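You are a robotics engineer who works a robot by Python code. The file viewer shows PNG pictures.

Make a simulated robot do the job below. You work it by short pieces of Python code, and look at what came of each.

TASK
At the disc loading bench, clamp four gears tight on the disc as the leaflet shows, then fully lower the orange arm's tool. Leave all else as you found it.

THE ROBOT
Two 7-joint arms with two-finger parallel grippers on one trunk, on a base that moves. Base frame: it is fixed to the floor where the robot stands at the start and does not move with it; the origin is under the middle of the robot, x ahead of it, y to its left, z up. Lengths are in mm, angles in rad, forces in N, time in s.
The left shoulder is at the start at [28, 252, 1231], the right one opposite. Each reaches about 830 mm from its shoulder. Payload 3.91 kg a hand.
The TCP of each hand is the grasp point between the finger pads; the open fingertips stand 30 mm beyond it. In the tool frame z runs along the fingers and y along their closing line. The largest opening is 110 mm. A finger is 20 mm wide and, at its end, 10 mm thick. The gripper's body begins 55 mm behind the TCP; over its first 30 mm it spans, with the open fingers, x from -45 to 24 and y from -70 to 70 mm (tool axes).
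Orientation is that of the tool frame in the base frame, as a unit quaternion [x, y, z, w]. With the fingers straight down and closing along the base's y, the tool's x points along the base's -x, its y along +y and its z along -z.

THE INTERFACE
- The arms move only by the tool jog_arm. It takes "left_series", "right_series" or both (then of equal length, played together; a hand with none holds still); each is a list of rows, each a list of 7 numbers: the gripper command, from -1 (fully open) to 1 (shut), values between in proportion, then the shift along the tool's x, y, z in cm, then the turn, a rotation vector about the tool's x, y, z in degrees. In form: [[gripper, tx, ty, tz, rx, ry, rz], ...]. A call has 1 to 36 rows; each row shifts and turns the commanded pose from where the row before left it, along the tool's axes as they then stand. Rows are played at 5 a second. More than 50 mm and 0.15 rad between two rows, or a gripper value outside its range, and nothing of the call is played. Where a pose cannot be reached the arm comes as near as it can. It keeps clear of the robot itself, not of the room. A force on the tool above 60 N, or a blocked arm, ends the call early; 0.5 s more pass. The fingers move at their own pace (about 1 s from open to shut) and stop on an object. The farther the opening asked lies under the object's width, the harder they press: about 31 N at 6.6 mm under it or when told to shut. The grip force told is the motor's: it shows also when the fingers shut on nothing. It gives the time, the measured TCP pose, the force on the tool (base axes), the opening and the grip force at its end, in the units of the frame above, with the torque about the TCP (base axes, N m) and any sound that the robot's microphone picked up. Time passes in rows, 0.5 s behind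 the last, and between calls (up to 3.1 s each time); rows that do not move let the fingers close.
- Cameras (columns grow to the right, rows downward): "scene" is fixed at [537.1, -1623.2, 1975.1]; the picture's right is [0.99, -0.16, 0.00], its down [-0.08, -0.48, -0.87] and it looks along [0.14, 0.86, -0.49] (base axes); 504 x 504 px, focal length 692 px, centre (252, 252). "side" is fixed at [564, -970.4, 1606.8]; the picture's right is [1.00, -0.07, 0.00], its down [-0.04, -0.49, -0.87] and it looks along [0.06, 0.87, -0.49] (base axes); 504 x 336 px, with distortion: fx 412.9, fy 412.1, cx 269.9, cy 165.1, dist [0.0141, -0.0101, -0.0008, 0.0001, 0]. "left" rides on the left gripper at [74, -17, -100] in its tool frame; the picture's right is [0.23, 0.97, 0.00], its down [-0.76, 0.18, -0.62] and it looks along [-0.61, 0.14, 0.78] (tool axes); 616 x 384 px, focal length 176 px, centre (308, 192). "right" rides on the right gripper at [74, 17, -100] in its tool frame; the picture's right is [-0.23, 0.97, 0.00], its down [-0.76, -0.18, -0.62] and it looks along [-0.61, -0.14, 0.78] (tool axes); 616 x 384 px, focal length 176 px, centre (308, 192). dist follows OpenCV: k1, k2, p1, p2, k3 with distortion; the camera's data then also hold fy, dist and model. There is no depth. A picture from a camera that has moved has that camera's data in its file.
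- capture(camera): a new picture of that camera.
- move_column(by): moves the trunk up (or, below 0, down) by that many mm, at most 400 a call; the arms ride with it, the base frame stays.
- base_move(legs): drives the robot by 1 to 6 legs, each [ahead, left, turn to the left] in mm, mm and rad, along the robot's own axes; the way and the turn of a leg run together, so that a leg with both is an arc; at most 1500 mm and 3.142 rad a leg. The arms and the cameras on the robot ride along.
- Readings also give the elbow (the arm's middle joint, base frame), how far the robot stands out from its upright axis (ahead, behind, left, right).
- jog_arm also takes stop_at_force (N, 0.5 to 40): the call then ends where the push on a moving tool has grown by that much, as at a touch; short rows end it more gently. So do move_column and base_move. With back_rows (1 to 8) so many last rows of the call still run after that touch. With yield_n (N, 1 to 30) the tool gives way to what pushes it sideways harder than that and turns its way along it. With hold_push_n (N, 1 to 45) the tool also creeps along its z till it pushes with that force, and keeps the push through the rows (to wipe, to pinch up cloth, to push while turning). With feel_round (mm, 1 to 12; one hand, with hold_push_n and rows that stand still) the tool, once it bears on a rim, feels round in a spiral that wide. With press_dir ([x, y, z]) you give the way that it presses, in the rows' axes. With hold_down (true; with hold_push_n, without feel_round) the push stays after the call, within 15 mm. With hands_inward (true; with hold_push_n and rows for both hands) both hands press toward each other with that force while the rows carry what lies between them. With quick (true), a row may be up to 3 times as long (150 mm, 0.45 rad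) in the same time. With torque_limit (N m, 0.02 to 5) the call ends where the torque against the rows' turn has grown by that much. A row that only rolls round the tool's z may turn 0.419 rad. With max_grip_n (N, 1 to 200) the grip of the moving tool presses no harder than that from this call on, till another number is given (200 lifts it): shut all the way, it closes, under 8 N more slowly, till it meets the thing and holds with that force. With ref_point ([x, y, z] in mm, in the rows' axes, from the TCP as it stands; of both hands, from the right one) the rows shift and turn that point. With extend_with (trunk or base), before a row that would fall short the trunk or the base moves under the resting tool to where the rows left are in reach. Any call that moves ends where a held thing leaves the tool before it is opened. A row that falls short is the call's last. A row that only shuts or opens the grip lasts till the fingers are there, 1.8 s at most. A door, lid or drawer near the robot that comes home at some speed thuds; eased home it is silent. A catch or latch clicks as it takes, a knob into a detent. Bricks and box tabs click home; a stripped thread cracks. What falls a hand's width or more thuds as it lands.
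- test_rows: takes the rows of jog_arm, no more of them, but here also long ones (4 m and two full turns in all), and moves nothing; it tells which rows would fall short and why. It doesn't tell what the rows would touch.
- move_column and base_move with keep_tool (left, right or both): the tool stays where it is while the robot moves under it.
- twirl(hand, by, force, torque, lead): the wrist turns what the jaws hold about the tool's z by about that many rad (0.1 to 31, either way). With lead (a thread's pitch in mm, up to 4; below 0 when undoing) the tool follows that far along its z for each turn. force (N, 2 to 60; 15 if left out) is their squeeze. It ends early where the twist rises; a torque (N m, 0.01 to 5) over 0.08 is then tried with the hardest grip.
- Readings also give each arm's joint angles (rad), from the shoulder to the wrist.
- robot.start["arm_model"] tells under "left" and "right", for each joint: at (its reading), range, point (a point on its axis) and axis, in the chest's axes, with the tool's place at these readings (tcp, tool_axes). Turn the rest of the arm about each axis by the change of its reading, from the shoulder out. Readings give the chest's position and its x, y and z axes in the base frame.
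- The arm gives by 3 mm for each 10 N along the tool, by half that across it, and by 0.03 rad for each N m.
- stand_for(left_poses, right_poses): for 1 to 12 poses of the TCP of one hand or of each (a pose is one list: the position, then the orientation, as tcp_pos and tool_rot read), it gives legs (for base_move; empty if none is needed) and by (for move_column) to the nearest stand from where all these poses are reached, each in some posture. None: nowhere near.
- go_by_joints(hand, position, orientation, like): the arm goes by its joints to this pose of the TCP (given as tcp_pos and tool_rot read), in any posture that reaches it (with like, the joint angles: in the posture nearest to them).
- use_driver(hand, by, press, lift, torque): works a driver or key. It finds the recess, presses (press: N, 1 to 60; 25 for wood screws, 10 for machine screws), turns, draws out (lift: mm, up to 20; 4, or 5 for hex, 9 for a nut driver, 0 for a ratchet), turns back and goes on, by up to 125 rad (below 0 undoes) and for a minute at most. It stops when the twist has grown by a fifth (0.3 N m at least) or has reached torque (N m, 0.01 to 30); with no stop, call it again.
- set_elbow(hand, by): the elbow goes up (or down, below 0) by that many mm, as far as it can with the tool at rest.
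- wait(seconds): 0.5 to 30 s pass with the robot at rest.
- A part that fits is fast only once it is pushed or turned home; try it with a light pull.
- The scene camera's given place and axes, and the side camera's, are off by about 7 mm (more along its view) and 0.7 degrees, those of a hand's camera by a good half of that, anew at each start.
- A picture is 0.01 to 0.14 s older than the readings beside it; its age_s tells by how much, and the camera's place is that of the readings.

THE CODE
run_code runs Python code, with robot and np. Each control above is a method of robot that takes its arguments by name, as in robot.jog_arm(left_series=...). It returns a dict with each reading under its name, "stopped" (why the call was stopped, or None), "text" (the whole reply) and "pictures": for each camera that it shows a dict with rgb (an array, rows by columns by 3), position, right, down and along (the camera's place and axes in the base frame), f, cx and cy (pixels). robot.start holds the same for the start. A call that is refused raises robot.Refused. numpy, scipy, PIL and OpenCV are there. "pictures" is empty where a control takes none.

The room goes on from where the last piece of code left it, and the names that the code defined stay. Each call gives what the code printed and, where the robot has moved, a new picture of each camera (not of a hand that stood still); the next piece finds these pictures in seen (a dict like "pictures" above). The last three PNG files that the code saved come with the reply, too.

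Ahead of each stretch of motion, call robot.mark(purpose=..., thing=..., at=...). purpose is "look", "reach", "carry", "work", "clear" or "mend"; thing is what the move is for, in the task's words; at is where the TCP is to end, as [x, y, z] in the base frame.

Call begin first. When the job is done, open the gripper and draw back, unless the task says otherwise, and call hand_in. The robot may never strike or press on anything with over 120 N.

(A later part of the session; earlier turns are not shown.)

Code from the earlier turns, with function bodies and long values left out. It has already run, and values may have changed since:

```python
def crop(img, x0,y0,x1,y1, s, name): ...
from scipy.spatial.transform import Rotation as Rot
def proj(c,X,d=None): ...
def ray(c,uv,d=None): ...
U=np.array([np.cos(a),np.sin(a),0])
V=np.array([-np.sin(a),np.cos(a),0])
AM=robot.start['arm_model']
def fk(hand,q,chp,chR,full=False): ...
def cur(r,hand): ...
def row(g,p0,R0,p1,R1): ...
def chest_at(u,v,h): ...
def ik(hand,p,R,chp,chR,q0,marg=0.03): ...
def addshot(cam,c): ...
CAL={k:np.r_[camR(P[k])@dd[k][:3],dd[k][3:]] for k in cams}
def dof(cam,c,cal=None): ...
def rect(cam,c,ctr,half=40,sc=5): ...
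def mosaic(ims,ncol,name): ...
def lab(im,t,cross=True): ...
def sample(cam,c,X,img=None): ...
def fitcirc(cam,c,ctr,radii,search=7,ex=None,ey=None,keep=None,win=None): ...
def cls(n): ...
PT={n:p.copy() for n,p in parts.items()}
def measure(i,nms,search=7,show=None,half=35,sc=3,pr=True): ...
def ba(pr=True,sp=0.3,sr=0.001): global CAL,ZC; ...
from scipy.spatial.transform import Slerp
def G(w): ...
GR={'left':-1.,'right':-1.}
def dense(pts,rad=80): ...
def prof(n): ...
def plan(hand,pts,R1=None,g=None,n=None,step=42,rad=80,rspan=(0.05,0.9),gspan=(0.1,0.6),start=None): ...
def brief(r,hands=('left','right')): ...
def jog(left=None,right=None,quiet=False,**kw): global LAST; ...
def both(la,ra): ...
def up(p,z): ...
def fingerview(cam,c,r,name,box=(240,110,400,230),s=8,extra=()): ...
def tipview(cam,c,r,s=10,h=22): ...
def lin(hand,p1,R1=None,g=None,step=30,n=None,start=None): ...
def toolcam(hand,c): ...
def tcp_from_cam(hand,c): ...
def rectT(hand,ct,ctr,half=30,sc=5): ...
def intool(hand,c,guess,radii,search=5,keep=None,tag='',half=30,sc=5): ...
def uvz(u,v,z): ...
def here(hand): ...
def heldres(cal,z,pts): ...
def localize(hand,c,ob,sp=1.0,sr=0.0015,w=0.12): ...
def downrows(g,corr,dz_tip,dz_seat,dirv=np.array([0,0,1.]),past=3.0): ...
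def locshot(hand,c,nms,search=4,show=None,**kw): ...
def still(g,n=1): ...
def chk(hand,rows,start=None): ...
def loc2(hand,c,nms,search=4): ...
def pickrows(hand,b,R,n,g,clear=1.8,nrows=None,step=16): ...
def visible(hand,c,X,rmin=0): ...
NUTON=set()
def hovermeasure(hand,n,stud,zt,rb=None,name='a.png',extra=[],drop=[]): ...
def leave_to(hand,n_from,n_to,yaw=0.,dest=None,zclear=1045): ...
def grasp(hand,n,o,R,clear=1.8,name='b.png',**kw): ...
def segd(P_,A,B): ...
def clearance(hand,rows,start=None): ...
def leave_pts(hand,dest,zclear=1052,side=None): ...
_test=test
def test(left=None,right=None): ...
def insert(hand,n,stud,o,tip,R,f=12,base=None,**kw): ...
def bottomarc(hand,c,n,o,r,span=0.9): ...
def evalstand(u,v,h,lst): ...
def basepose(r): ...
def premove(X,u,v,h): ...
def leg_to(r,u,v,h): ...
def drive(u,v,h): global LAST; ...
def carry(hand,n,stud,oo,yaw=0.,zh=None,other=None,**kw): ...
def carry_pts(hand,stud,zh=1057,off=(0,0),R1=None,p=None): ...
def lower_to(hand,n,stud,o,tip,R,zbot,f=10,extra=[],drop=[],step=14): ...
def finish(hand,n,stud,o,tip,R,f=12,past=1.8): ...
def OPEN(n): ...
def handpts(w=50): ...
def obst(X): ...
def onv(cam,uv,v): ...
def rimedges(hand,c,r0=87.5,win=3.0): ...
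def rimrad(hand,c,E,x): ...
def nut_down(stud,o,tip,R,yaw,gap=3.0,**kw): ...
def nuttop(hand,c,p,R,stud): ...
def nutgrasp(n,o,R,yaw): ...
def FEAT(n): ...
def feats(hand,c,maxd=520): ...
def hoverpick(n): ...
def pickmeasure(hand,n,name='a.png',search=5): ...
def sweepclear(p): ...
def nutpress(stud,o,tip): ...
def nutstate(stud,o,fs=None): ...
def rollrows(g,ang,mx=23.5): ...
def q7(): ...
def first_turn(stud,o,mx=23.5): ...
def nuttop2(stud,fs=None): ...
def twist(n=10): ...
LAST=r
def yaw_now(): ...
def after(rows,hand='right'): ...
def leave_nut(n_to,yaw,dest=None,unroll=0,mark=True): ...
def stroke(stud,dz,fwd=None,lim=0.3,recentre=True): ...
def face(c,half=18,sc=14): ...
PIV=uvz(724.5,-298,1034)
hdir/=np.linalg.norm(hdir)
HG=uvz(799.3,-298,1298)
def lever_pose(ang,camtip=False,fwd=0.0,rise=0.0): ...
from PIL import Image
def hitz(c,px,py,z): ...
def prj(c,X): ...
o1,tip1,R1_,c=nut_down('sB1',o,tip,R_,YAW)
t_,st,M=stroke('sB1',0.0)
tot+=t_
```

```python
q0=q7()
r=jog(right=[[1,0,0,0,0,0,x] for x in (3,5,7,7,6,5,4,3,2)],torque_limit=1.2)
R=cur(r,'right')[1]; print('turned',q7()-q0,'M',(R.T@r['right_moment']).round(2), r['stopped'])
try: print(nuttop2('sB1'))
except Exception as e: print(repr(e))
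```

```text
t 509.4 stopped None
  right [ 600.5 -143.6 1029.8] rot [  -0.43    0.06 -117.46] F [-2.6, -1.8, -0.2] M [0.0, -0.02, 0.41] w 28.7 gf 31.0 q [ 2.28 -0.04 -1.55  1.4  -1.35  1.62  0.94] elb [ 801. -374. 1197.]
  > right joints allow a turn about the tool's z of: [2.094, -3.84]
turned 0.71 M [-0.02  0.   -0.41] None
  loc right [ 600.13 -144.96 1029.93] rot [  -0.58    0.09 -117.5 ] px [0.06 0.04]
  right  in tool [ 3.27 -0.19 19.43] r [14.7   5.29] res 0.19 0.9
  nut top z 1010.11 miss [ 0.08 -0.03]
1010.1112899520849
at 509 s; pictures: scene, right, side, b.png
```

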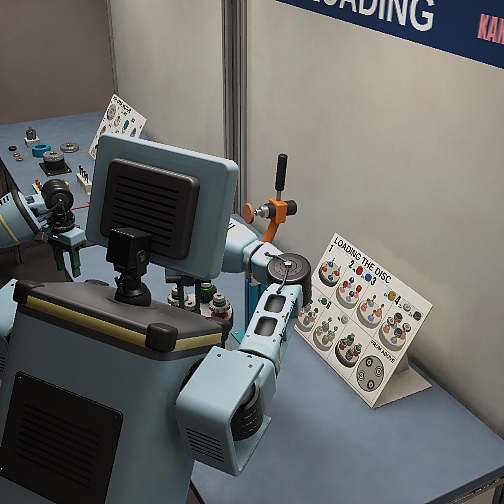

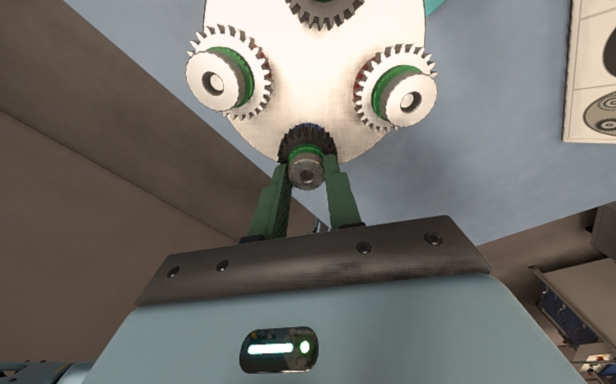

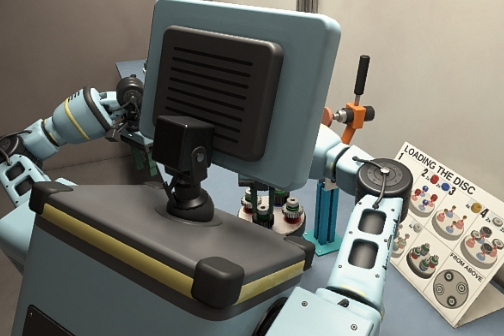

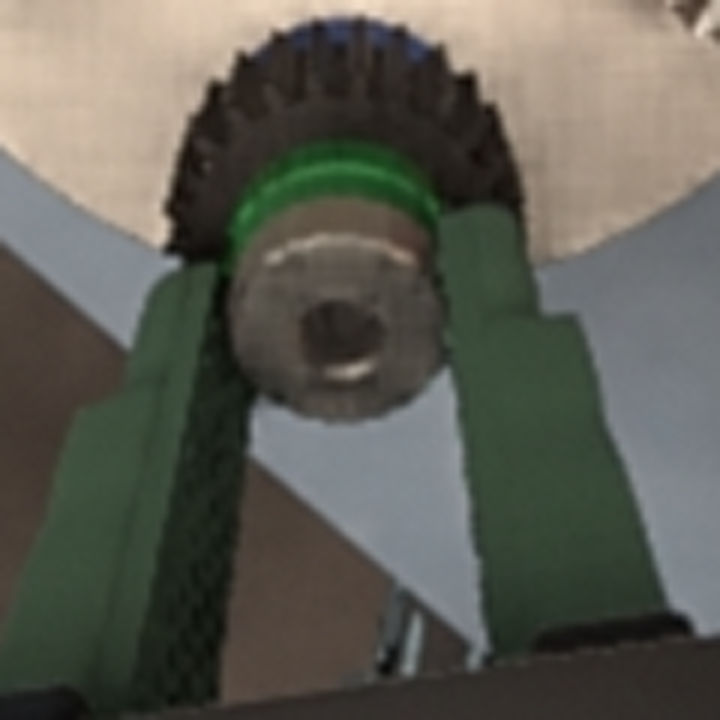

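```python
print(type(NUTON),NUTON)
(NUTON.add if isinstance(NUTON,set) else NUTON.append)('sB1')
print(np.array(AM['right']['range']).round(2).tolist())
chp=np.array(LAST['chest position']); chR=np.array(LAST['chest axes']).T
qn=np.array(LAST['right_joint angles'])
def uv(X): return np.array([X@U,X@V,X[2]])
def ikpath(poses,q0):
    out=[];q=q0
    for p,R in poses:
        q,e=ik('right',p,R,chp,chR,q); o_=fk('right',q,chp,chR,True); out.append((q,e,uv(o_[2][3]),uv(o_[2][5])))
    return out
p0,R0=cur(LAST,'right')
for camtip in (False,True):
  for fwd in (0,0.3,-0.3):
    pg,Rg=lever_pose(0,camtip,fwd); sl=Slerp([0,1],Rot.from_matrix([R0,Rg]))
    pre=pg-Rg[:,2]*70
    poses=[(up(p0,1070)*(1-t)+pre*t,sl(t).as_matrix()) for t in np.linspace(0,1,12)]
    poses+=[lever_pose(np.radians(x),camtip,fwd) for x in np.arange(0,101,5)]
    out=ikpath(poses,qn)
    print('camtip',camtip,'fwd',fwd,'rot',round(np.degrees(Rot.from_matrix(R0.T@Rg).magnitude())))
    for i in [4,8,11,12,16,20,24,28,31,32]: print('  ',i,out[i][0].round(2),round(out[i][1],1),out[i][2].round(),out[i][3].round())
```

```text
<class 'set'> {'sR1', 'sB2', 'sR2'}
[[-1.15, 2.97], [-0.4, 2.57], [-2.57, 2.57], [0.03, 2.51], [-2.86, 2.86], [-2.01, 2.01], [-3.0, 3.0]]
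camtip False fwd 0 rot 163
   4 [ 2.21  0.24 -1.27  1.16 -0.96  1.52  1.3 ] 0.0 [ 681. -705. 1184.] [ 724. -420. 1295.]
   8 [ 2.11  0.49 -1.14  1.24 -0.78  1.    1.89] 0.0 [ 710. -785. 1153.] [ 810. -523. 1282.]
   11 [ 2.29  0.64 -1.41  1.37 -0.84  0.39  2.65] 0.0 [ 709. -835. 1196.] [ 799. -558. 1298.]
   12 [ 2.27  0.42 -1.38  1.12 -0.84  0.41  2.58] 0.0 [ 699. -762. 1197.] [ 799. -488. 1298.]
   16 [ 2.59  0.46 -1.81  1.49 -0.99  0.06  2.75] 0.0 [ 676. -794. 1277.] [ 705. -488. 1308.]
   20 [ 2.94  0.31 -2.19  1.77 -0.58 -0.34  2.33] 0.0 [ 610. -786. 1364.] [ 612. -488. 1284.]
   24 [ 2.94  0.21 -2.16  1.99 -0.26 -0.61  1.69] 0.0 [ 594. -757. 1369.] [ 533. -488. 1231.]
   28 [ 2.93 -0.01 -2.24  2.11 -0.24 -0.93  1.42] 0.0 [ 558. -695. 1368.] [ 478. -488. 1153.]
   31 [ 2.88 -0.21 -2.34  2.13 -0.25 -1.16  1.25] 0.0 [ 528. -638. 1345.] [ 455. -488. 1085.]
   32 [ 2.85 -0.27 -2.39  2.12 -0.26 -1.23  1.19] 0.0 [ 519. -619. 1333.] [ 452. -488. 1062.]
camtip False fwd 0.3 rot 175
   4 [ 2.19  0.31 -1.26  1.33 -1.03  1.36  1.41] 0.0 [ 692. -728. 1178.] [ 705. -441. 1291.]
   8 [ 2.14  0.61 -1.24  1.54 -1.05  0.65  2.23] 0.0 [ 714. -821. 1160.] [ 753. -538. 1276.]
   11 [ 2.94  0.48 -2.32  1.62 -0.46 -0.2   2.86] 0.0 [ 632. -838. 1347.] [ 723. -546. 1303.]
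   12 [ 2.77  0.33 -2.21  1.33 -0.49 -0.12  2.87] 0.0 [ 643. -771. 1322.] [ 743. -480. 1302.]
   16 [ 2.94  0.28 -2.28  1.64 -0.21 -0.44  2.4 ] 0.0 [ 607. -776. 1364.] [ 651. -480. 1292.]
   20 [ 2.94  0.24 -2.19  1.88 -0.13 -0.76  1.96] 0.0 [ 598. -764. 1368.] [ 567. -480. 1251.]
   24 [ 2.94  0.07 -2.22  2.04 -0.2  -1.09  1.73] 0.0 [ 571. -716. 1370.] [ 502. -480. 1184.]
   28 [ 2.88 -0.17 -2.33  2.1  -0.28 -1.39  1.51] 0.0 [ 536. -647. 1348.] [ 464. -480. 1099.]
   31 [ 2.79 -0.36 -2.46  2.06 -0.35 -1.57  1.34] 0.0 [ 510. -595. 1310.] [ 456. -480. 1029.]
   32 [ 2.71 -0.37 -2.49  2.03 -0.41 -1.6   1.23] 0.0 [ 520. -585. 1289.] [ 458. -480. 1006.]
camtip False fwd -0.3 rot 151
   4 [ 2.23  0.14 -1.28  0.95 -0.93  1.69  1.17] 0.0 [ 665. -677. 1192.] [ 739. -397. 1298.]
   8 [ 2.16  0.3  -1.12  0.8  -0.65  1.42  1.67] 0.0 [ 692. -725. 1171.] [ 861. -493. 1286.]
   11 [ 2.15  0.45 -1.12  0.93 -0.59  0.92  2.19] 0.0 [ 706. -772. 1167.] [ 876. -546. 1293.]
   12 [ 2.19  0.25 -1.13  0.73 -0.6   0.9   2.15] 0.0 [ 684. -710. 1180.] [ 855. -480. 1294.]
   16 [ 2.26  0.39 -1.27  1.22 -0.79  0.64  2.22] 0.0 [ 697. -755. 1198.] [ 758. -480. 1323.]
   20 [ 2.45  0.44 -1.53  1.58 -1.07  0.38  2.39] 0.0 [ 687. -778. 1246.] [ 657. -480. 1317.]
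   24 [ 2.42  0.39 -1.52  1.85 -1.96  0.47  2.97] 0.0 [ 686. -761. 1239.] [ 565. -480. 1277.]
   28 [ 2.21  0.28 -1.45  2.04 -2.44  0.8   2.97] 0.0 [ 687. -716. 1177.] [ 491. -480. 1208.]
   31 [ 2.14  0.2  -1.58  2.11 -2.73  0.94  2.94] 0.0 [ 679. -690. 1151.] [ 454. -480. 1142.]
   32 [ 2.11  0.18 -1.64  2.11 -2.82  0.98  2.92] 0.0 [ 676. -683. 1142.] [ 445. -480. 1118.]
camtip True fwd 0 rot 92
   4 [ 2.34  0.33 -1.37  1.62 -1.56  1.34  0.72] 0.0 [ 684. -736. 1221.] [ 604. -452. 1313.]
   8 [ 2.19  0.56 -1.18  1.61 -1.64  0.9   0.36] 0.0 [ 711. -809. 1176.] [ 709. -533. 1314.]
   11 [ 2.    0.53 -0.91  1.37 -1.39  0.64 -0.24] 0.0 [ 714. -800. 1127.] [ 799. -558. 1298.]
   12 [ 2.05  0.33 -0.93  1.12 -1.39  0.63 -0.35] 0.0 [ 698. -734. 1141.] [ 799. -488. 1298.]
   16 [ 2.1   0.4  -1.06  1.49 -1.79  0.54 -0.1 ] 0.0 [ 704. -755. 1153.] [ 705. -488. 1308.]
   20 [ 2.07  0.38 -1.09  1.78 -2.26  0.64  0.07] 0.0 [ 702. -747. 1142.] [ 612. -488. 1284.]
   24 [ 2.    0.31 -1.18  1.99 -2.64  0.78  0.06] 0.0 [ 695. -725. 1118.] [ 533. -488. 1231.]
   28 [ 1.25 -0.14 -0.78  2.11 -2.83  1.1  -1.03] 0.4 [ 546. -654.  903.] [ 478. -488. 1154.]
   31 [ 0.77 -0.37 -0.67  2.12 -2.83  1.05 -1.85] 6.9 [ 396. -667.  841.] [ 463. -488. 1083.]
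   32 [ 0.69 -0.37 -0.68  2.11 -2.83  0.99 -2.01] 5.1 [ 375. -681.  832.] [ 457. -488. 1060.]
camtip True fwd 0.3 rot 89
   4 [ 2.39  0.29 -1.41  1.64 -1.61  1.38  0.87] 0.0 [ 676. -727. 1237.] [ 578. -445. 1314.]
   8 [ 2.32  0.54 -1.32  1.73 -1.94  0.97  0.78] 0.0 [ 704. -805. 1209.] [ 653. -521. 1318.]
   11 [ 2.2   0.62 -1.23  1.62 -2.16  0.56  0.73] 0.0 [ 712. -827. 1175.] [ 723. -546. 1303.]
   12 [ 2.22  0.42 -1.27  1.33 -2.09  0.48  0.6 ] 0.0 [ 701. -762. 1184.] [ 743. -480. 1302.]
   16 [ 2.17  0.41 -1.21  1.64 -2.58  0.64  0.74] 0.0 [ 703. -758. 1170.] [ 651. -480. 1292.]
   20 [ 1.65  0.04 -0.69  1.88 -2.83  0.97 -0.06] 0.6 [ 642. -662. 1014.] [ 567. -480. 1252.]
   24 [ 1.17 -0.37 -0.5   2.03 -2.83  0.96 -1.03] 15.0 [ 485. -613.  905.] [ 520. -482. 1182.]
   28 [ 0.85 -0.37 -0.66  2.09 -2.83  0.76 -1.55] 6.6 [ 414. -656.  849.] [ 472. -480. 1096.]
   31 [ 0.76 -0.22 -0.77  2.06 -2.8   0.55 -1.79] 0.0 [ 422. -706.  822.] [ 456. -480. 1029.]
   32 [ 0.78 -0.14 -0.82  2.03 -2.79  0.46 -1.83] 0.0 [ 439. -723.  818.] [ 458. -480. 1006.]
camtip True fwd -0.3 rot 98
   4 [ 2.29  0.34 -1.32  1.56 -1.49  1.33  0.57] 0.0 [ 690. -739. 1206.] [ 632. -454. 1311.]
   8 [ 2.08  0.5  -1.02  1.4  -1.35  1.   -0.08] 0.0 [ 711. -788. 1149.] [ 767. -530. 1309.]
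   11 [ 2.    0.34 -0.68  0.93 -1.05  1.06 -0.79] 0.0 [ 701. -741. 1130.] [ 876. -546. 1293.]
   12 [ 2.07  0.17 -0.72  0.73 -1.05  1.01 -0.87] 0.0 [ 678. -689. 1153.] [ 855. -480. 1294.]
   16 [ 2.05  0.28 -0.86  1.22 -1.26  0.84 -0.74] 0.0 [ 693. -721. 1143.] [ 758. -480. 1323.]
   20 [ 2.09  0.34 -1.02  1.58 -1.57  0.74 -0.57] 0.0 [ 698. -737. 1152.] [ 657. -480. 1318.]
   24 [ 2.11  0.32 -1.16  1.85 -2.    0.76 -0.39] 0.0 [ 696. -730. 1154.] [ 565. -480. 1277.]
   28 [ 2.06  0.25 -1.31  2.04 -2.42  0.9  -0.33] 0.0 [ 687. -705. 1133.] [ 491. -480. 1208.]
   31 [ 2.    0.2  -1.46  2.11 -2.71  1.   -0.36] 0.0 [ 679. -688. 1108.] [ 454. -480. 1142.]
   32 [ 1.97  0.18 -1.53  2.11 -2.8   1.03 -0.38] 0.0 [ 676. -684. 1098.] [ 445. -480. 1118.]
at 509 s; pictures: none, as the robot has not moved
```

```python
lo,hi=np.array(AM['right']['range']).T
def rows_through(poses,g,start=None):
    p,R=cur(LAST,'right') if start is None else start; rows=[]
    for i,(p1,R1) in enumerate(poses):
        rows.append(row(g if np.isscalar(g) else g[i],p,R,p1,R1)); p,R=p1,R1
    return rows
for fwd in (-0.2,-0.3,-0.45,-0.6):
  for rise in (-0.3,0,0.3):
    pg,Rg=lever_pose(0,True,fwd,rise); sl=Slerp([0,1],Rot.from_matrix([R0,Rg]))
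    pre=pg-Rg[:,2]*70
    poses=[(up(p0,1070)*(1-t)+pre*t,sl(t).as_matrix()) for t in np.linspace(0,1,8)]
    poses+=[lever_pose(np.radians(x),True,fwd,rise) for x in np.arange(0,101,5)]
    out=ikpath(poses,qn); Q=np.array([x[0] for x in out]); E=max(x[1] for x in out)
    t=robot.test_rows(right_series=rows_through(poses,G(50)))
    print(fwd,rise,'z.hdir',round(Rg[:,2]@hdir,2),'E',round(E,1),'marg',np.minimum(Q-lo,hi-Q).min(0).round(2),'w0',out[8][3].round(),'w95',out[-2][3].round(),'|',t['text'][:250].replace('\n',' '))
```

```text
-0.2 -0.3 z.hdir -0.3 E 0.0 marg [0.14 0.14 0.41 0.39 0.03 0.33 2.08] w0 [ 839. -476. 1352.] w95 [ 398. -476. 1120.] | every row is in reach
-0.2 0 z.hdir -0.0 E 9.4 marg [0.62 0.35 1.06 0.39 0.03 0.33 1.99] w0 [ 837. -484. 1296.] w95 [ 455. -484. 1124.] | right hand would fall short: row 29 (row 29: joint 5 at its end (1 is at the shoulder); short by 21.0 mm and 0.07 rad; another posture of the arm reaches the last pose; with extend_with the robot looks for a place from which the rows are in reach)
-0.2 0.3 z.hdir 0.3 E 0.0 marg [0.63 0.35 1.06 0.47 0.32 0.33 2.05] w0 [ 832. -476. 1240.] w95 [ 510. -476. 1123.] | every row is in reach
-0.3 -0.3 z.hdir -0.3 E 0.0 marg [0.62 0.35 0.77 0.2  0.03 0.33 2.06] w0 [ 857. -471. 1350.] w95 [ 398. -471. 1138.] | every row is in reach
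-0.3 0 z.hdir -0.0 E 0.0 marg [0.63 0.35 1.04 0.4  0.06 0.33 2.08] w0 [ 855. -480. 1294.] w95 [ 454. -480. 1142.] | every row is in reach
-0.3 0.3 z.hdir 0.3 E 0.0 marg [0.63 0.35 1.06 0.48 0.45 0.33 1.94] w0 [ 849. -471. 1238.] w95 [ 510. -471. 1140.] | every row is in reach
-0.45 -0.3 z.hdir -0.3 E 17.3 marg [0.5  0.35 0.78 0.15 0.27 0.33 1.92] w0 [ 863. -474. 1340.] w95 [ 397. -461. 1163.] | right hand would fall short: row 8, 9, 10 (row 8: the arm is stretched; short by 21.0 mm and 0.07 rad; another posture of the arm reaches the last pose; with extend_with the robot looks for a place from which the rows are in reach)
-0.45 0 z.hdir -0.0 E 1.9 marg [0.63 0.35 1.06 0.15 0.3  0.33 1.83] w0 [ 880. -470. 1292.] w95 [ 453. -469. 1168.] | every row is in reach
-0.45 0.3 z.hdir 0.3 E 0.0 marg [0.63 0.35 1.06 0.52 0.64 0.33 1.81] w0 [ 874. -461. 1237.] w95 [ 509. -461. 1166.] | every row is in reach
-0.6 -0.3 z.hdir -0.3 E 40.8 marg [0.48 0.35 0.81 0.15 0.49 0.33 1.82] w0 [ 868. -475. 1332.] w95 [ 397. -448. 1187.] | right hand would fall short: row 8, 9, 10, 11 (row 8: the arm is stretched; short by 58.0 mm and 0.227 rad; another posture of the arm reaches the last pose; with extend_with the robot looks for a place from which the rows are in reach)
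-0.6 0 z.hdir -0.0 E 21.7 marg [0.62 0.35 0.93 0.15 0.55 0.33 1.72] w0 [ 883. -471. 1284.] w95 [ 453. -455. 1193.] | right hand would fall short: row 8, 9, 10 (row 8: the arm is stretched; short by 26.0 mm and 0.122 rad; another posture of the arm reaches the last pose; with extend_with the robot looks for a place from which the rows are in reach)
-0.6 0.3 z.hdir 0.3 E 11.2 marg [0.47 0.35 0.78 0.15 0.87 0.33 1.62] w0 [ 885. -456. 1233.] w95 [ 509. -448. 1189.] | right hand would fall short: row 8, 9 (row 8: the arm is stretched; short by 5.0 mm and 0.017 rad; another posture of the arm reaches the last pose; with extend_with the robot looks for a place from which the rows are in reach)
at 509 s; pictures: scene, side
```

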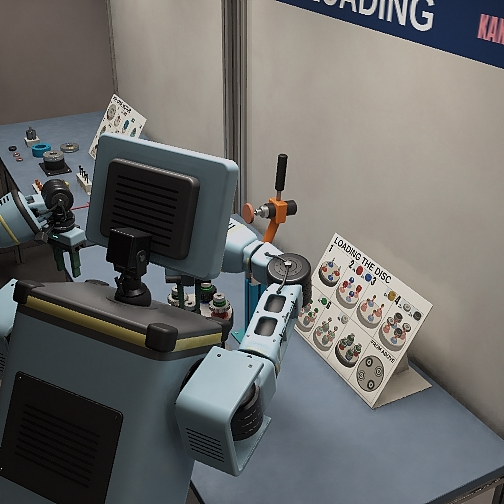

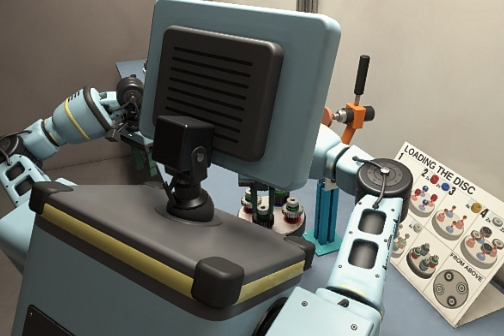

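```python
print(hdir,uv(hdir))
HG0=HG.copy(); HG=HG0+8*hdir
FW,RI=-0.32,0.2
def fingerpts(w):
    return np.array([[x,s*(w/2+t),z] for x in(-10,10) for s in(-1,1) for t in(0,12) for z in(30,0,-30,-55)],float)
def bodypts(): return np.r_[handpts(),[[x,y,z] for x in(-45,-10,24) for y in(-70,70) for z in(-55,-85)]]
pg,Rg=lever_pose(0,True,FW,RI); pre=pg-Rg[:,2]*72
print(uv(pg).round(),uv(pre).round(),uv(Rg[:,2]).round(2),uv(Rg[:,0]).round(2))
print('grasp',{k:int(v.min()) for k,v in obst(pg+bodypts()@Rg.T).items()})
for x in(80,90,95,99):
    p_,R_=lever_pose(np.radians(x),True,FW,RI); d=obst(p_+np.r_[bodypts(),fingerpts(24)]@R_.T)
    X=p_+bodypts()@R_.T; dn=np.hypot(np.maximum(np.linalg.norm((X-PT['sB1'])[:,:2],axis=1)-15,0),np.maximum(X[:,2]-1011,0)).min()
    print(x,uv(p_).round(),'stacks',round(d['stacks'].min()),'nut',round(dn),'lowest',round(X[:,2].min()))
g1=G(44); gO=G(60); gsave=GR['right']; GR['right']=g1
rows=still(g1)
rows+=plan('right',[up(p0,1085),uvz(640,-410,1190),pre-Rg[:,2]*35,pre],R1=Rg,g=gO,rad=70,rspan=(0.08,0.9),gspan=(0.3,0.8),start=(p0,R0))
GR['right']=gsave
chk('right',rows); print(len(rows))
p,R=p0,R0
for i,x in enumerate(rows):
    p=p+R@np.array(x[1:4])*10; R=R@Rot.from_rotvec(np.radians(x[4:7])).as_matrix()
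    print(i,{k:int(v.min()) for k,v in obst(p+np.r_[bodypts(),fingerpts(60 if i>4 else 44)]@R.T).items()})
print(_test(right=rows))
```

```text
[0.062 0.023 0.998] [ 0.066 -0.     0.998]
[ 800. -298. 1306.] [ 821. -365. 1290.] [-0.29  0.93  0.22] [ 0.13 -0.19  0.97]
grasp {'post': 218, 'arm': 21, 'tool': 27, 'disc': 320, 'leaf': 173, 'stacks': 270}
80 [ 470. -298. 1155.] stacks 79 nut 81 lowest 1091
90 [ 453. -298. 1109.] stacks 42 nut 44 lowest 1054
95 [ 447. -298. 1085.] stacks 22 nut 26 lowest 1034
99 [ 444. -298. 1066.] stacks 7 nut 14 lowest 1017
right [[515, -340, 1030], [515, -340, 1040], [517, -342, 1061], [527, -347, 1085], [542, -355, 1105], [560, -365, 1122], [578, -375, 1138], [597, -386, 1153], [616, -394, 1169], [637, -401, 1183], [659, -405, 1197], [682, -406, 1210], [706, -406, 1222], [729, -404, 1233], [753, -403, 1245], [777, -401, 1256], [800, -397, 1268], [820, -388, 1281], [824, -373, 1288], [821, -365, 1290]]
20
0 {'post': 140, 'arm': 144, 'tool': 96, 'disc': 47, 'leaf': 357, 'stacks': 0}
1 {'post': 145, 'arm': 146, 'tool': 92, 'disc': 58, 'leaf': 362, 'stacks': 0}
2 {'post': 154, 'arm': 149, 'tool': 85, 'disc': 78, 'leaf': 371, 'stacks': 19}
3 {'post': 152, 'arm': 148, 'tool': 74, 'disc': 100, 'leaf': 373, 'stacks': 41}
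4 {'post': 146, 'arm': 137, 'tool': 61, 'disc': 118, 'leaf': 370, 'stacks': 59}
5 {'post': 135, 'arm': 127, 'tool': 54, 'disc': 133, 'leaf': 357, 'stacks': 73}
6 {'post': 133, 'arm': 119, 'tool': 59, 'disc': 148, 'leaf': 349, 'stacks': 89}
7 {'post': 135, 'arm': 115, 'tool': 75, 'disc': 165, 'leaf': 342, 'stacks': 107}
8 {'post': 139, 'arm': 115, 'tool': 81, 'disc': 183, 'leaf': 330, 'stacks': 126}
9 {'post': 143, 'arm': 105, 'tool': 65, 'disc': 203, 'leaf': 312, 'stacks': 147}
10 {'post': 149, 'arm': 92, 'tool': 52, 'disc': 222, 'leaf': 292, 'stacks': 168}
11 {'post': 158, 'arm': 74, 'tool': 45, 'disc': 243, 'leaf': 272, 'stacks': 187}
12 {'post': 169, 'arm': 59, 'tool': 42, 'disc': 262, 'leaf': 251, 'stacks': 205}
13 {'post': 183, 'arm': 47, 'tool': 42, 'disc': 280, 'leaf': 229, 'stacks': 223}
14 {'post': 200, 'arm': 41, 'tool': 40, 'disc': 292, 'leaf': 209, 'stacks': 243}
15 {'post': 219, 'arm': 40, 'tool': 42, 'disc': 300, 'leaf': 182, 'stacks': 252}
16 {'post': 227, 'arm': 40, 'tool': 49, 'disc': 310, 'leaf': 151, 'stacks': 263}
17 {'post': 235, 'arm': 42, 'tool': 58, 'disc': 324, 'leaf': 141, 'stacks': 278}
18 {'post': 234, 'arm': 30, 'tool': 58, 'disc': 327, 'leaf': 145, 'stacks': 280}
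19 {'post': 231, 'arm': 23, 'tool': 56, 'disc': 325, 'leaf': 148, 'stacks': 278}
test: every row is in reach
True
at 509 s; pictures: scene, side
```

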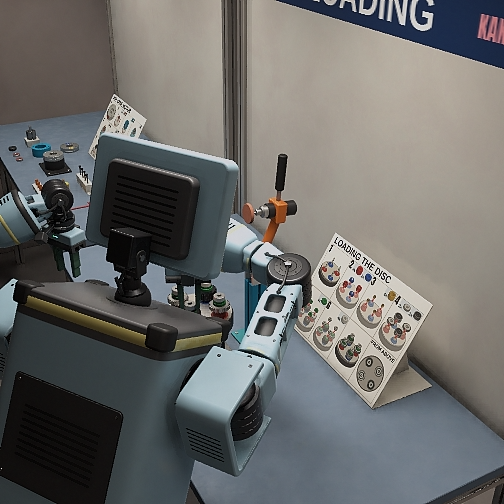

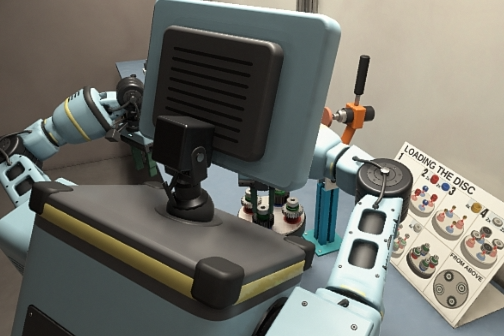

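```python
robot.mark(purpose="reach",thing="orange arm",at=pg.tolist())
r=jog(right=rows)
c=robot.capture(camera='right')['pictures']['right']
Image.fromarray(c['rgb']).resize((1232,768),Image.LANCZOS).save('a.png')
p,R=cur(r,'right'); print(uv(p).round(1),np.degrees(Rot.from_matrix(R.T@Rg).as_rotvec()).round(2))
```

```text
t 514.8 stopped None
  right [ 898.1  -65.4 1288.1] rot [ 27.83 105.13 -54.13] F [0.1, -0.3, -0.3] M [-0.02, -0.01, 0.0] w 59.7 gf 0.0 q [ 1.87  0.34 -0.59  1.03 -0.95  0.92 -0.9 ] elb [ 913. -457. 1088.]
  > right joints allow a turn about the tool's z of: [4.712, -2.094]
[ 821.6 -368.6 1288.1] [ 0.86 -0.13  0.22]
at 515 s; pictures: scene, right, side, a.png
```

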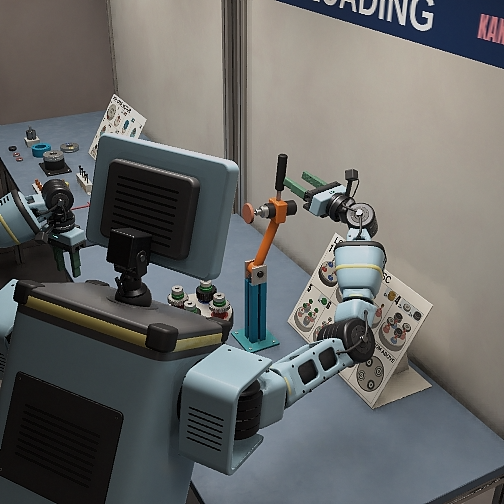

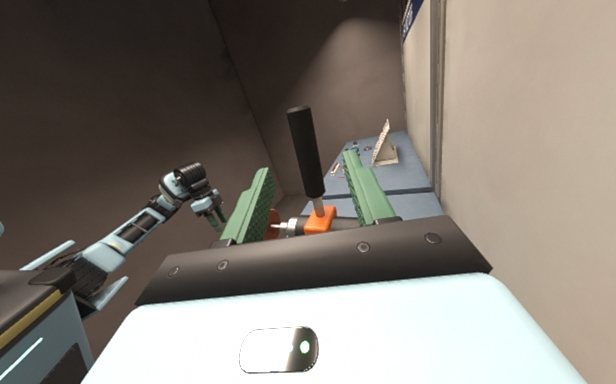

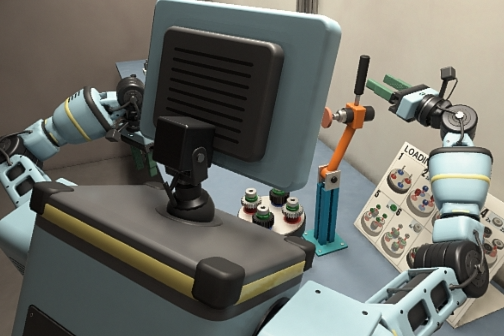

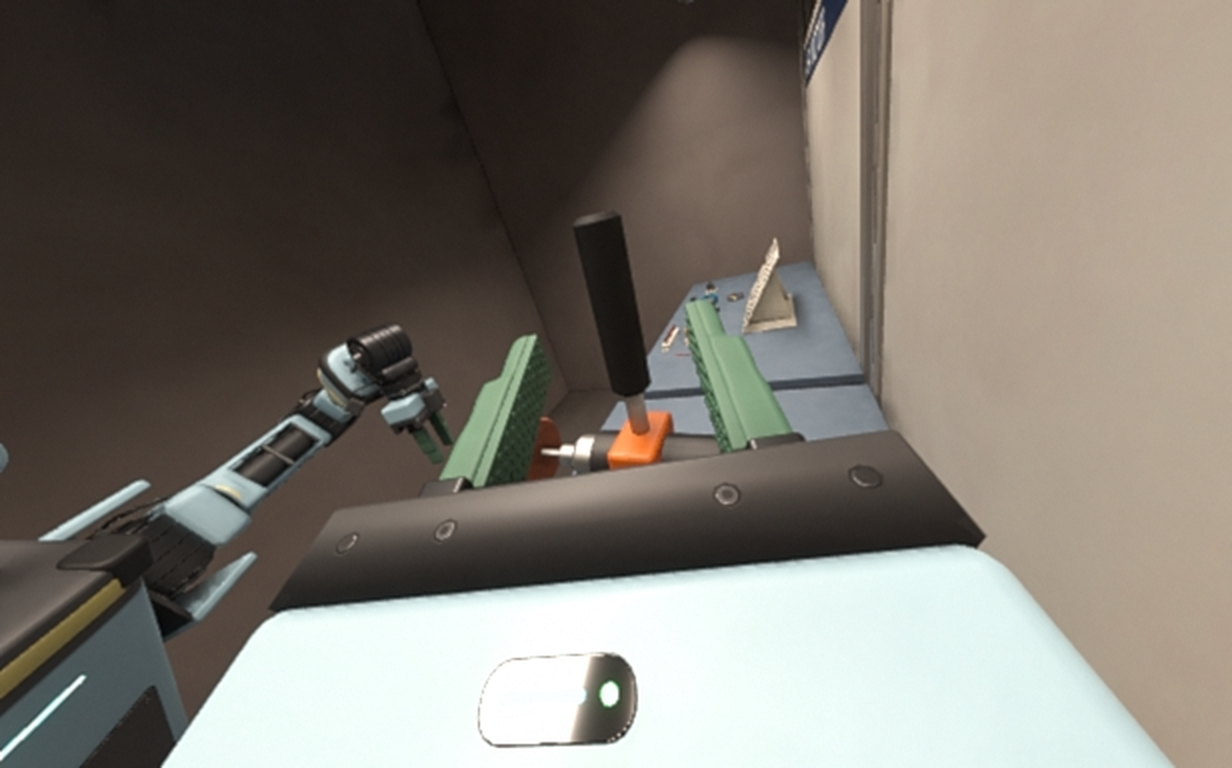

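```python
print({k:type(v) for k,v in CAL.items()})
import cv2
def ov(c,hand,pts,box,s,name,gam=0.6):
    x0,y0,x1,y1=box
    im=cv2.resize(np.ascontiguousarray(c['rgb'][y0:y1,x0:x1]),None,fx=s,fy=s,interpolation=cv2.INTER_CUBIC); im=(255*(im/255.)**gam).astype('u1')
    for X in pts:
        q=np.ravel(proj(c,X,CAL[hand])); cv2.circle(im,(int((q[0]-x0+.5)*s),int((q[1]-y0+.5)*s)),2,(255,0,255),-1)
    Image.fromarray(im).save(name)
def ring(cn,ax,r,n=24):
    e1=np.cross(ax,V); e1/=np.linalg.norm(e1); e2=np.cross(ax,e1)
    return [cn+r*(np.cos(t)*e1+np.sin(t)*e2) for t in np.linspace(0,6.283,n,endpoint=False)]
ov(c,'right',ring(HG0+45*hdir,hdir,12)+ring(HG0-45*hdir,hdir,12)+[HG],(250,90,370,240),7,'a.png')
cl=robot.capture(camera='left')['pictures']['left']; crop(cl['rgb'],0,110,200,290,5,'b.png')
cs=robot.capture(camera='side')['pictures']['side']; crop(cs['rgb'],225,170,325,250,10,'c.png')
```

```text
{'scene': <class 'numpy.ndarray'>, 'side': <class 'numpy.ndarray'>, 'left': <class 'numpy.ndarray'>, 'right': <class 'numpy.ndarray'>}
at 515 s; pictures: a.png, b.png, c.png
```

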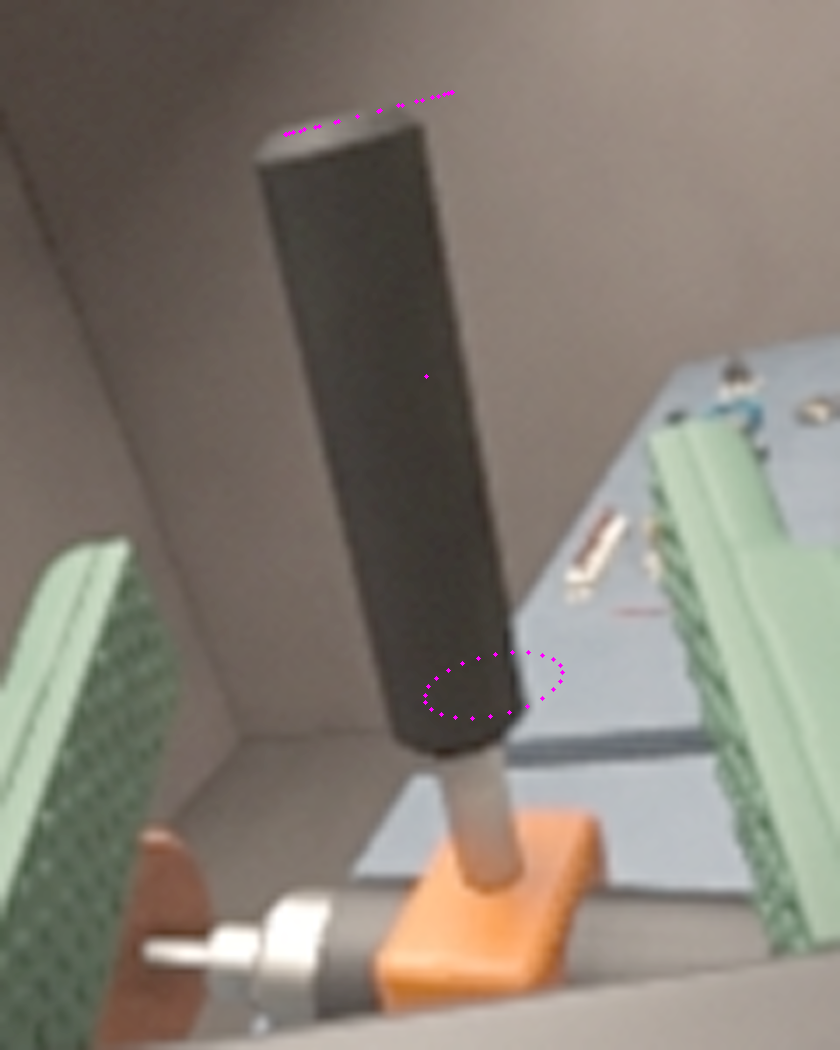

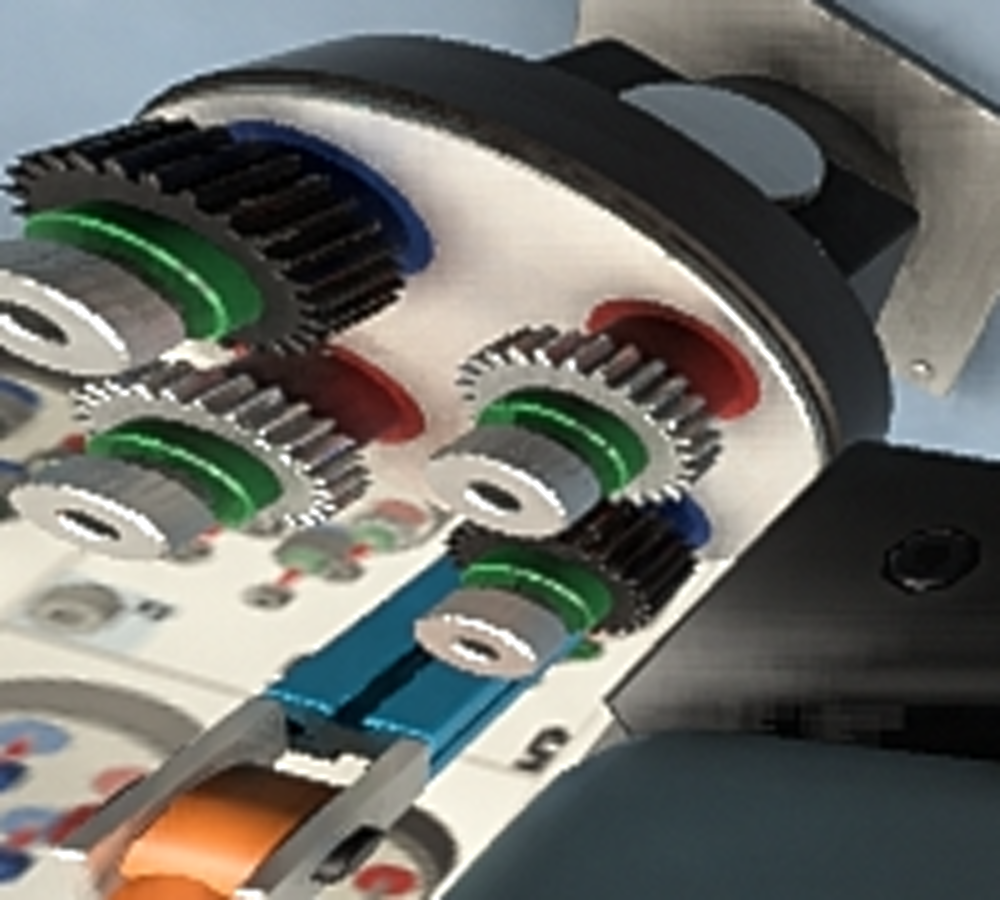

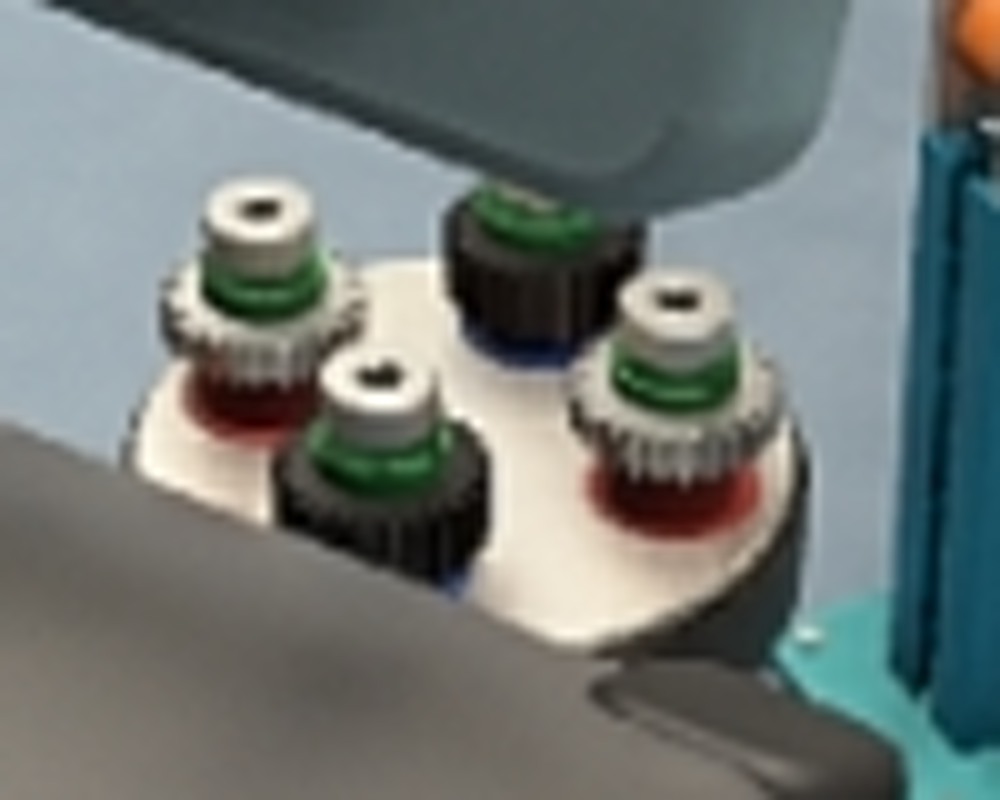

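```python
print(CAL['right'])
ct=toolcam('right',c); p,R=tcp_from_cam('right',c); print(uv(p).round(1),uv(here('right')).round(1))
def ovT(c,hand,pts,box,s,name,gam=0.6):
    p,R=tcp_from_cam(hand,c); ov(toolcam(hand,c),hand,[R.T@(X-p) for X in pts],box,s,name,gam)
ovT(c,'right',ring(HG0+45*hdir,hdir,12)+ring(HG0-45*hdir,hdir,12)+[HG],(250,90,370,240),7,'a.png')
# centre line of the handle in the picture (from the 7x crop)
def px(x,y): return (250+x/7-.5,90+y/7-.5)
for x,y in [(341,148),(400,435),(460,722),(493,872)]:
    o_,d_=ray(ct,px(x,y),CAL['right']); o_=p+R@o_; d_=R@d_
    X=o_+d_*((-298-o_@V)/(d_@V)); print(uv(X).round(1),(R.T@(X-p)).round(1))
```

```text
[ 1.058 -4.57  -0.47  -0.     0.005  0.001]
[ 821.9 -368.3 1290. ] [ 821.6 -368.6 1288.1]
[ 794.4 -298.  1341.5] [33.3 -8.3 84.8]
[ 790.6 -298.  1300.4] [-7.2 -9.4 76.8]
[ 785.9 -298.  1249.5] [-57.4 -10.7  66.9]
[ 783.3 -298.  1217.7] [-88.7 -11.1  60.6]
at 515 s; pictures: a.png
```

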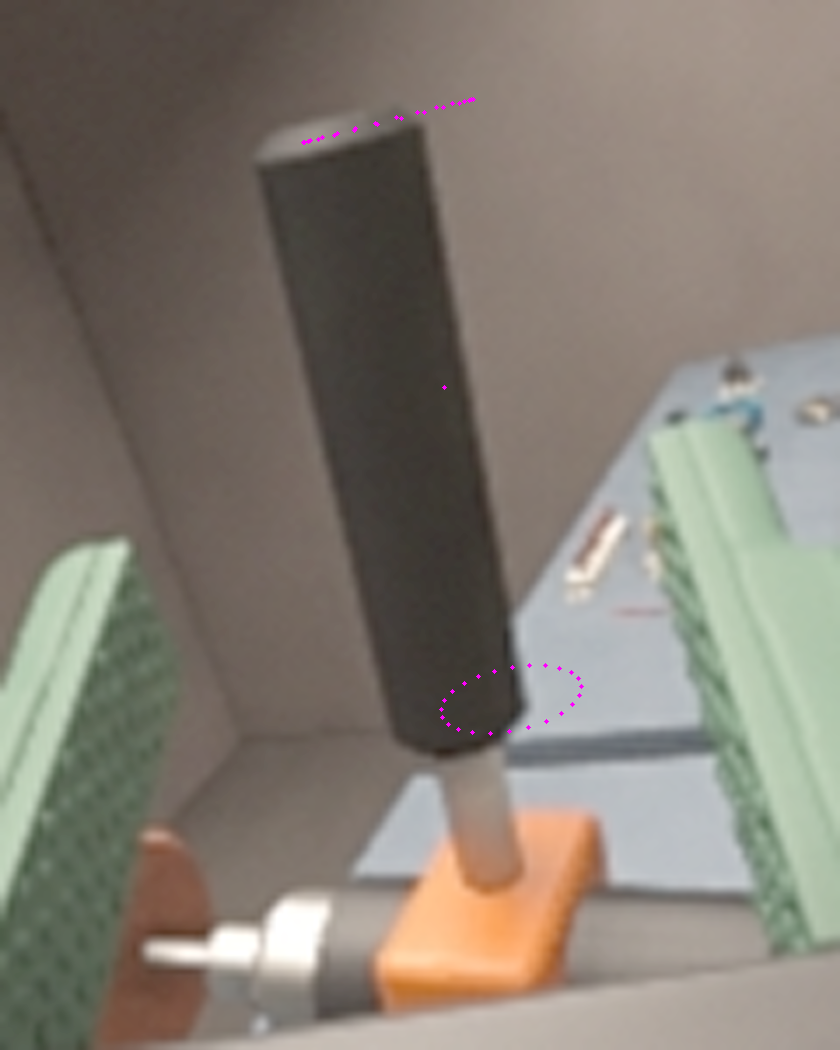

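```python
def ov(c,hand,pts,box,s,name,gam=0.6):
    x0,y0,x1,y1=box
    im=cv2.resize(np.ascontiguousarray(c['rgb'][y0:y1,x0:x1]),None,fx=s,fy=s,interpolation=cv2.INTER_CUBIC); im=(255*(im/255.)**gam).astype('u1')
    for X in pts:
        q=np.ravel(proj(c,X,dof(hand,c))); cv2.circle(im,(int((q[0]-x0)*s),int((q[1]-y0)*s)),2,(255,0,255),-1)
    Image.fromarray(im).save(name)
ov(c,'right',ring(HG0+45*hdir,hdir,12)+ring(HG0-45*hdir,hdir,12)+[HG],(250,90,370,240),7,'a.png')
for x,y in [(341,148),(400,435),(460,722),(493,872)]:
    o_,d_=ray(c,(250+x/7,90+y/7),dof('right',c))
    X=o_+d_*((-298-o_@V)/(d_@V)); print(uv(X).round(1),(R.T@(X-p)).round(1))
cs=robot.capture(camera='side')['pictures']['side']; 
ov(cs,'side',ring(HG0+45*hdir,hdir,12)+ring(HG0-45*hdir,hdir,12)+[HG,PIV-22*V],(300,45,400,195),7,'b.png',0.9)
```

```text
[ 802.3 -298.  1343.6] [36.3 -0.9 83. ]
[ 798.5 -298.  1303.4] [-3.3 -2.  75.2]
[ 794.1 -298.  1253.6] [-52.4  -3.2  65.5]
[ 791.6 -298.  1222.5] [-83.   -3.6  59.4]
at 515 s; pictures: a.png, b.png
```

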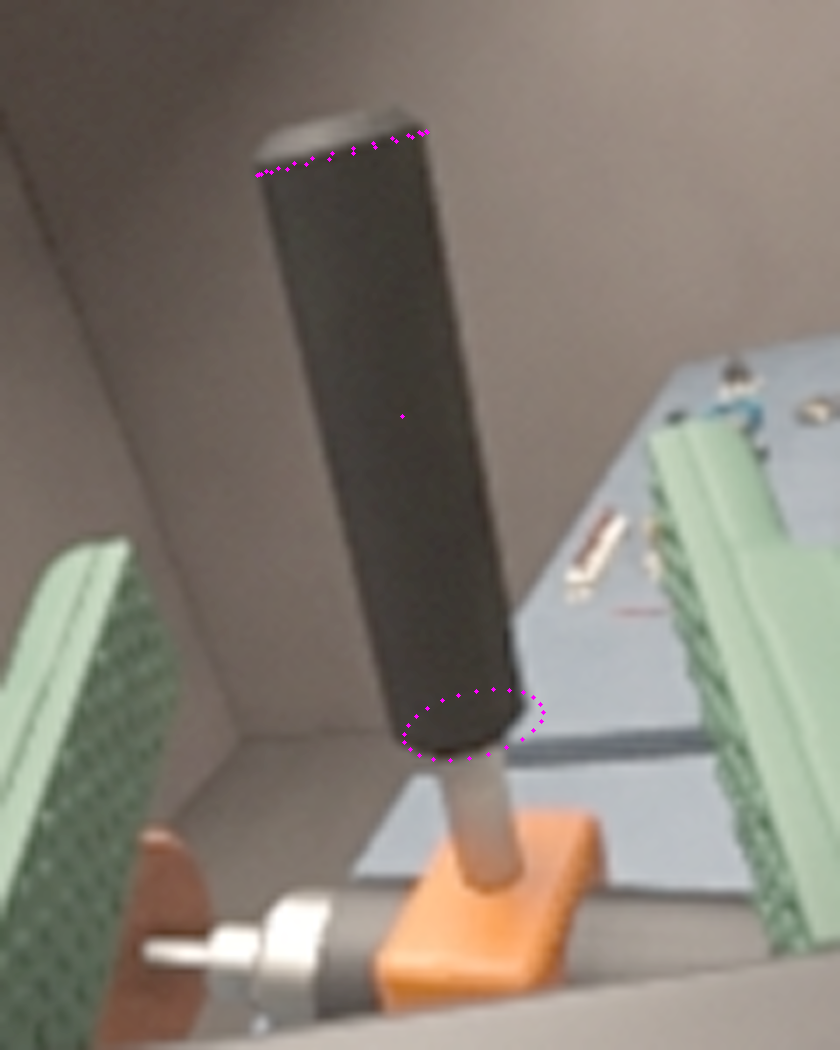

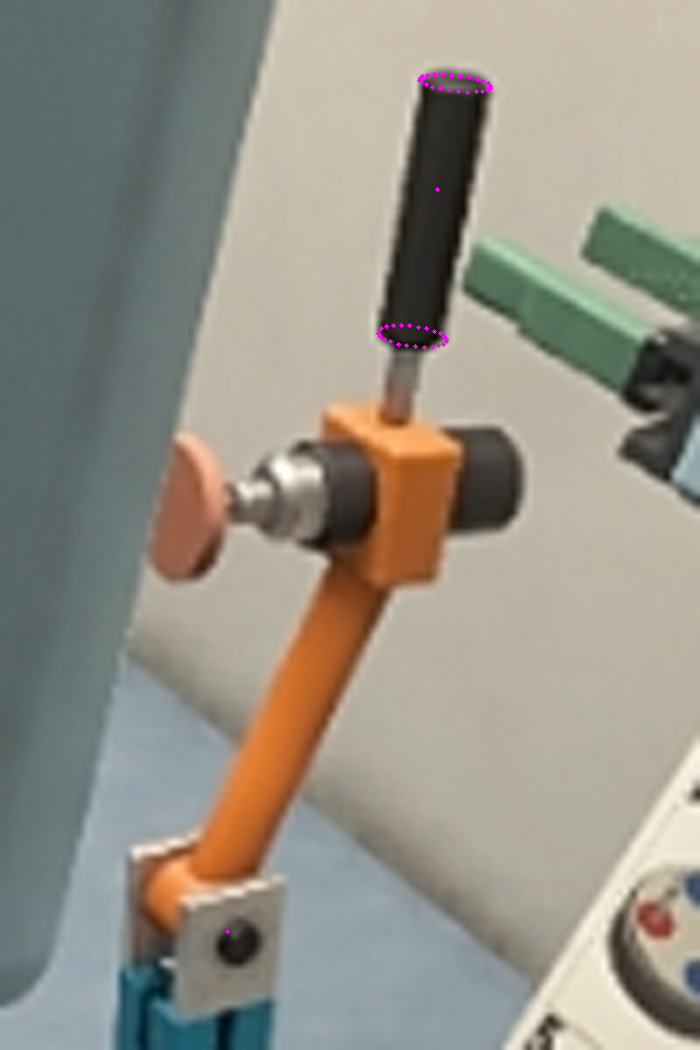

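```python
hdir=0.088*U+np.array([0,0,0.996]); hdir/=np.linalg.norm(hdir); HG=uvz(798.8,-298,1306)
pg,Rg=lever_pose(0,True,FW,RI)
pm=(tcp_from_cam('right',c)[0]+here('right'))/2; Rm=cur(LAST,'right')[1]
rows=plan('right',[pg],R1=Rg,g=G(44),step=20,rspan=(0,0.8),gspan=(0.4,1.0),start=(pm,Rm))
chk('right',rows)
arc=rows_through([lever_pose(np.radians(x),True,FW,RI) for x in np.arange(5,101,5)],1.0,start=(pg,Rg))
if _test(right=rows+arc):
    robot.mark(purpose="reach",thing="orange arm",at=pg.tolist())
    r=jog(right=rows+still(G(36))+still(1.0,2),max_grip_n=22)
    p,R=cur(r,'right'); print(uv(p).round(1),(R.T@r['right_wrist_force']).round(1),(R.T@r['right_moment']).round(2))
```

```text
right [[819, -362, 1290], [815, -348, 1293], [810, -332, 1297], [804, -315, 1301], [800, -304, 1304], [799, -298, 1305]]
test: every row is in reach
t 517.9 stopped None
  right [ 852.1   -6.  1307.3] rot [ 26.2  105.78 -54.4 ] F [2.4, 2.7, 1.1] M [0.07, -0.09, 0.13] w 23.7 gf 18.1 q [ 1.98  0.15 -0.62  0.8  -0.97  0.9  -0.96] elb [ 873. -411. 1122.]
  > right joints allow a turn about the tool's z of: [4.363, -2.094]
[ 798.7 -297.1 1307.3] [1.2 3.5 0.9] [ 0.15 -0.01 -0.08]
at 518 s; pictures: scene, right, side
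```

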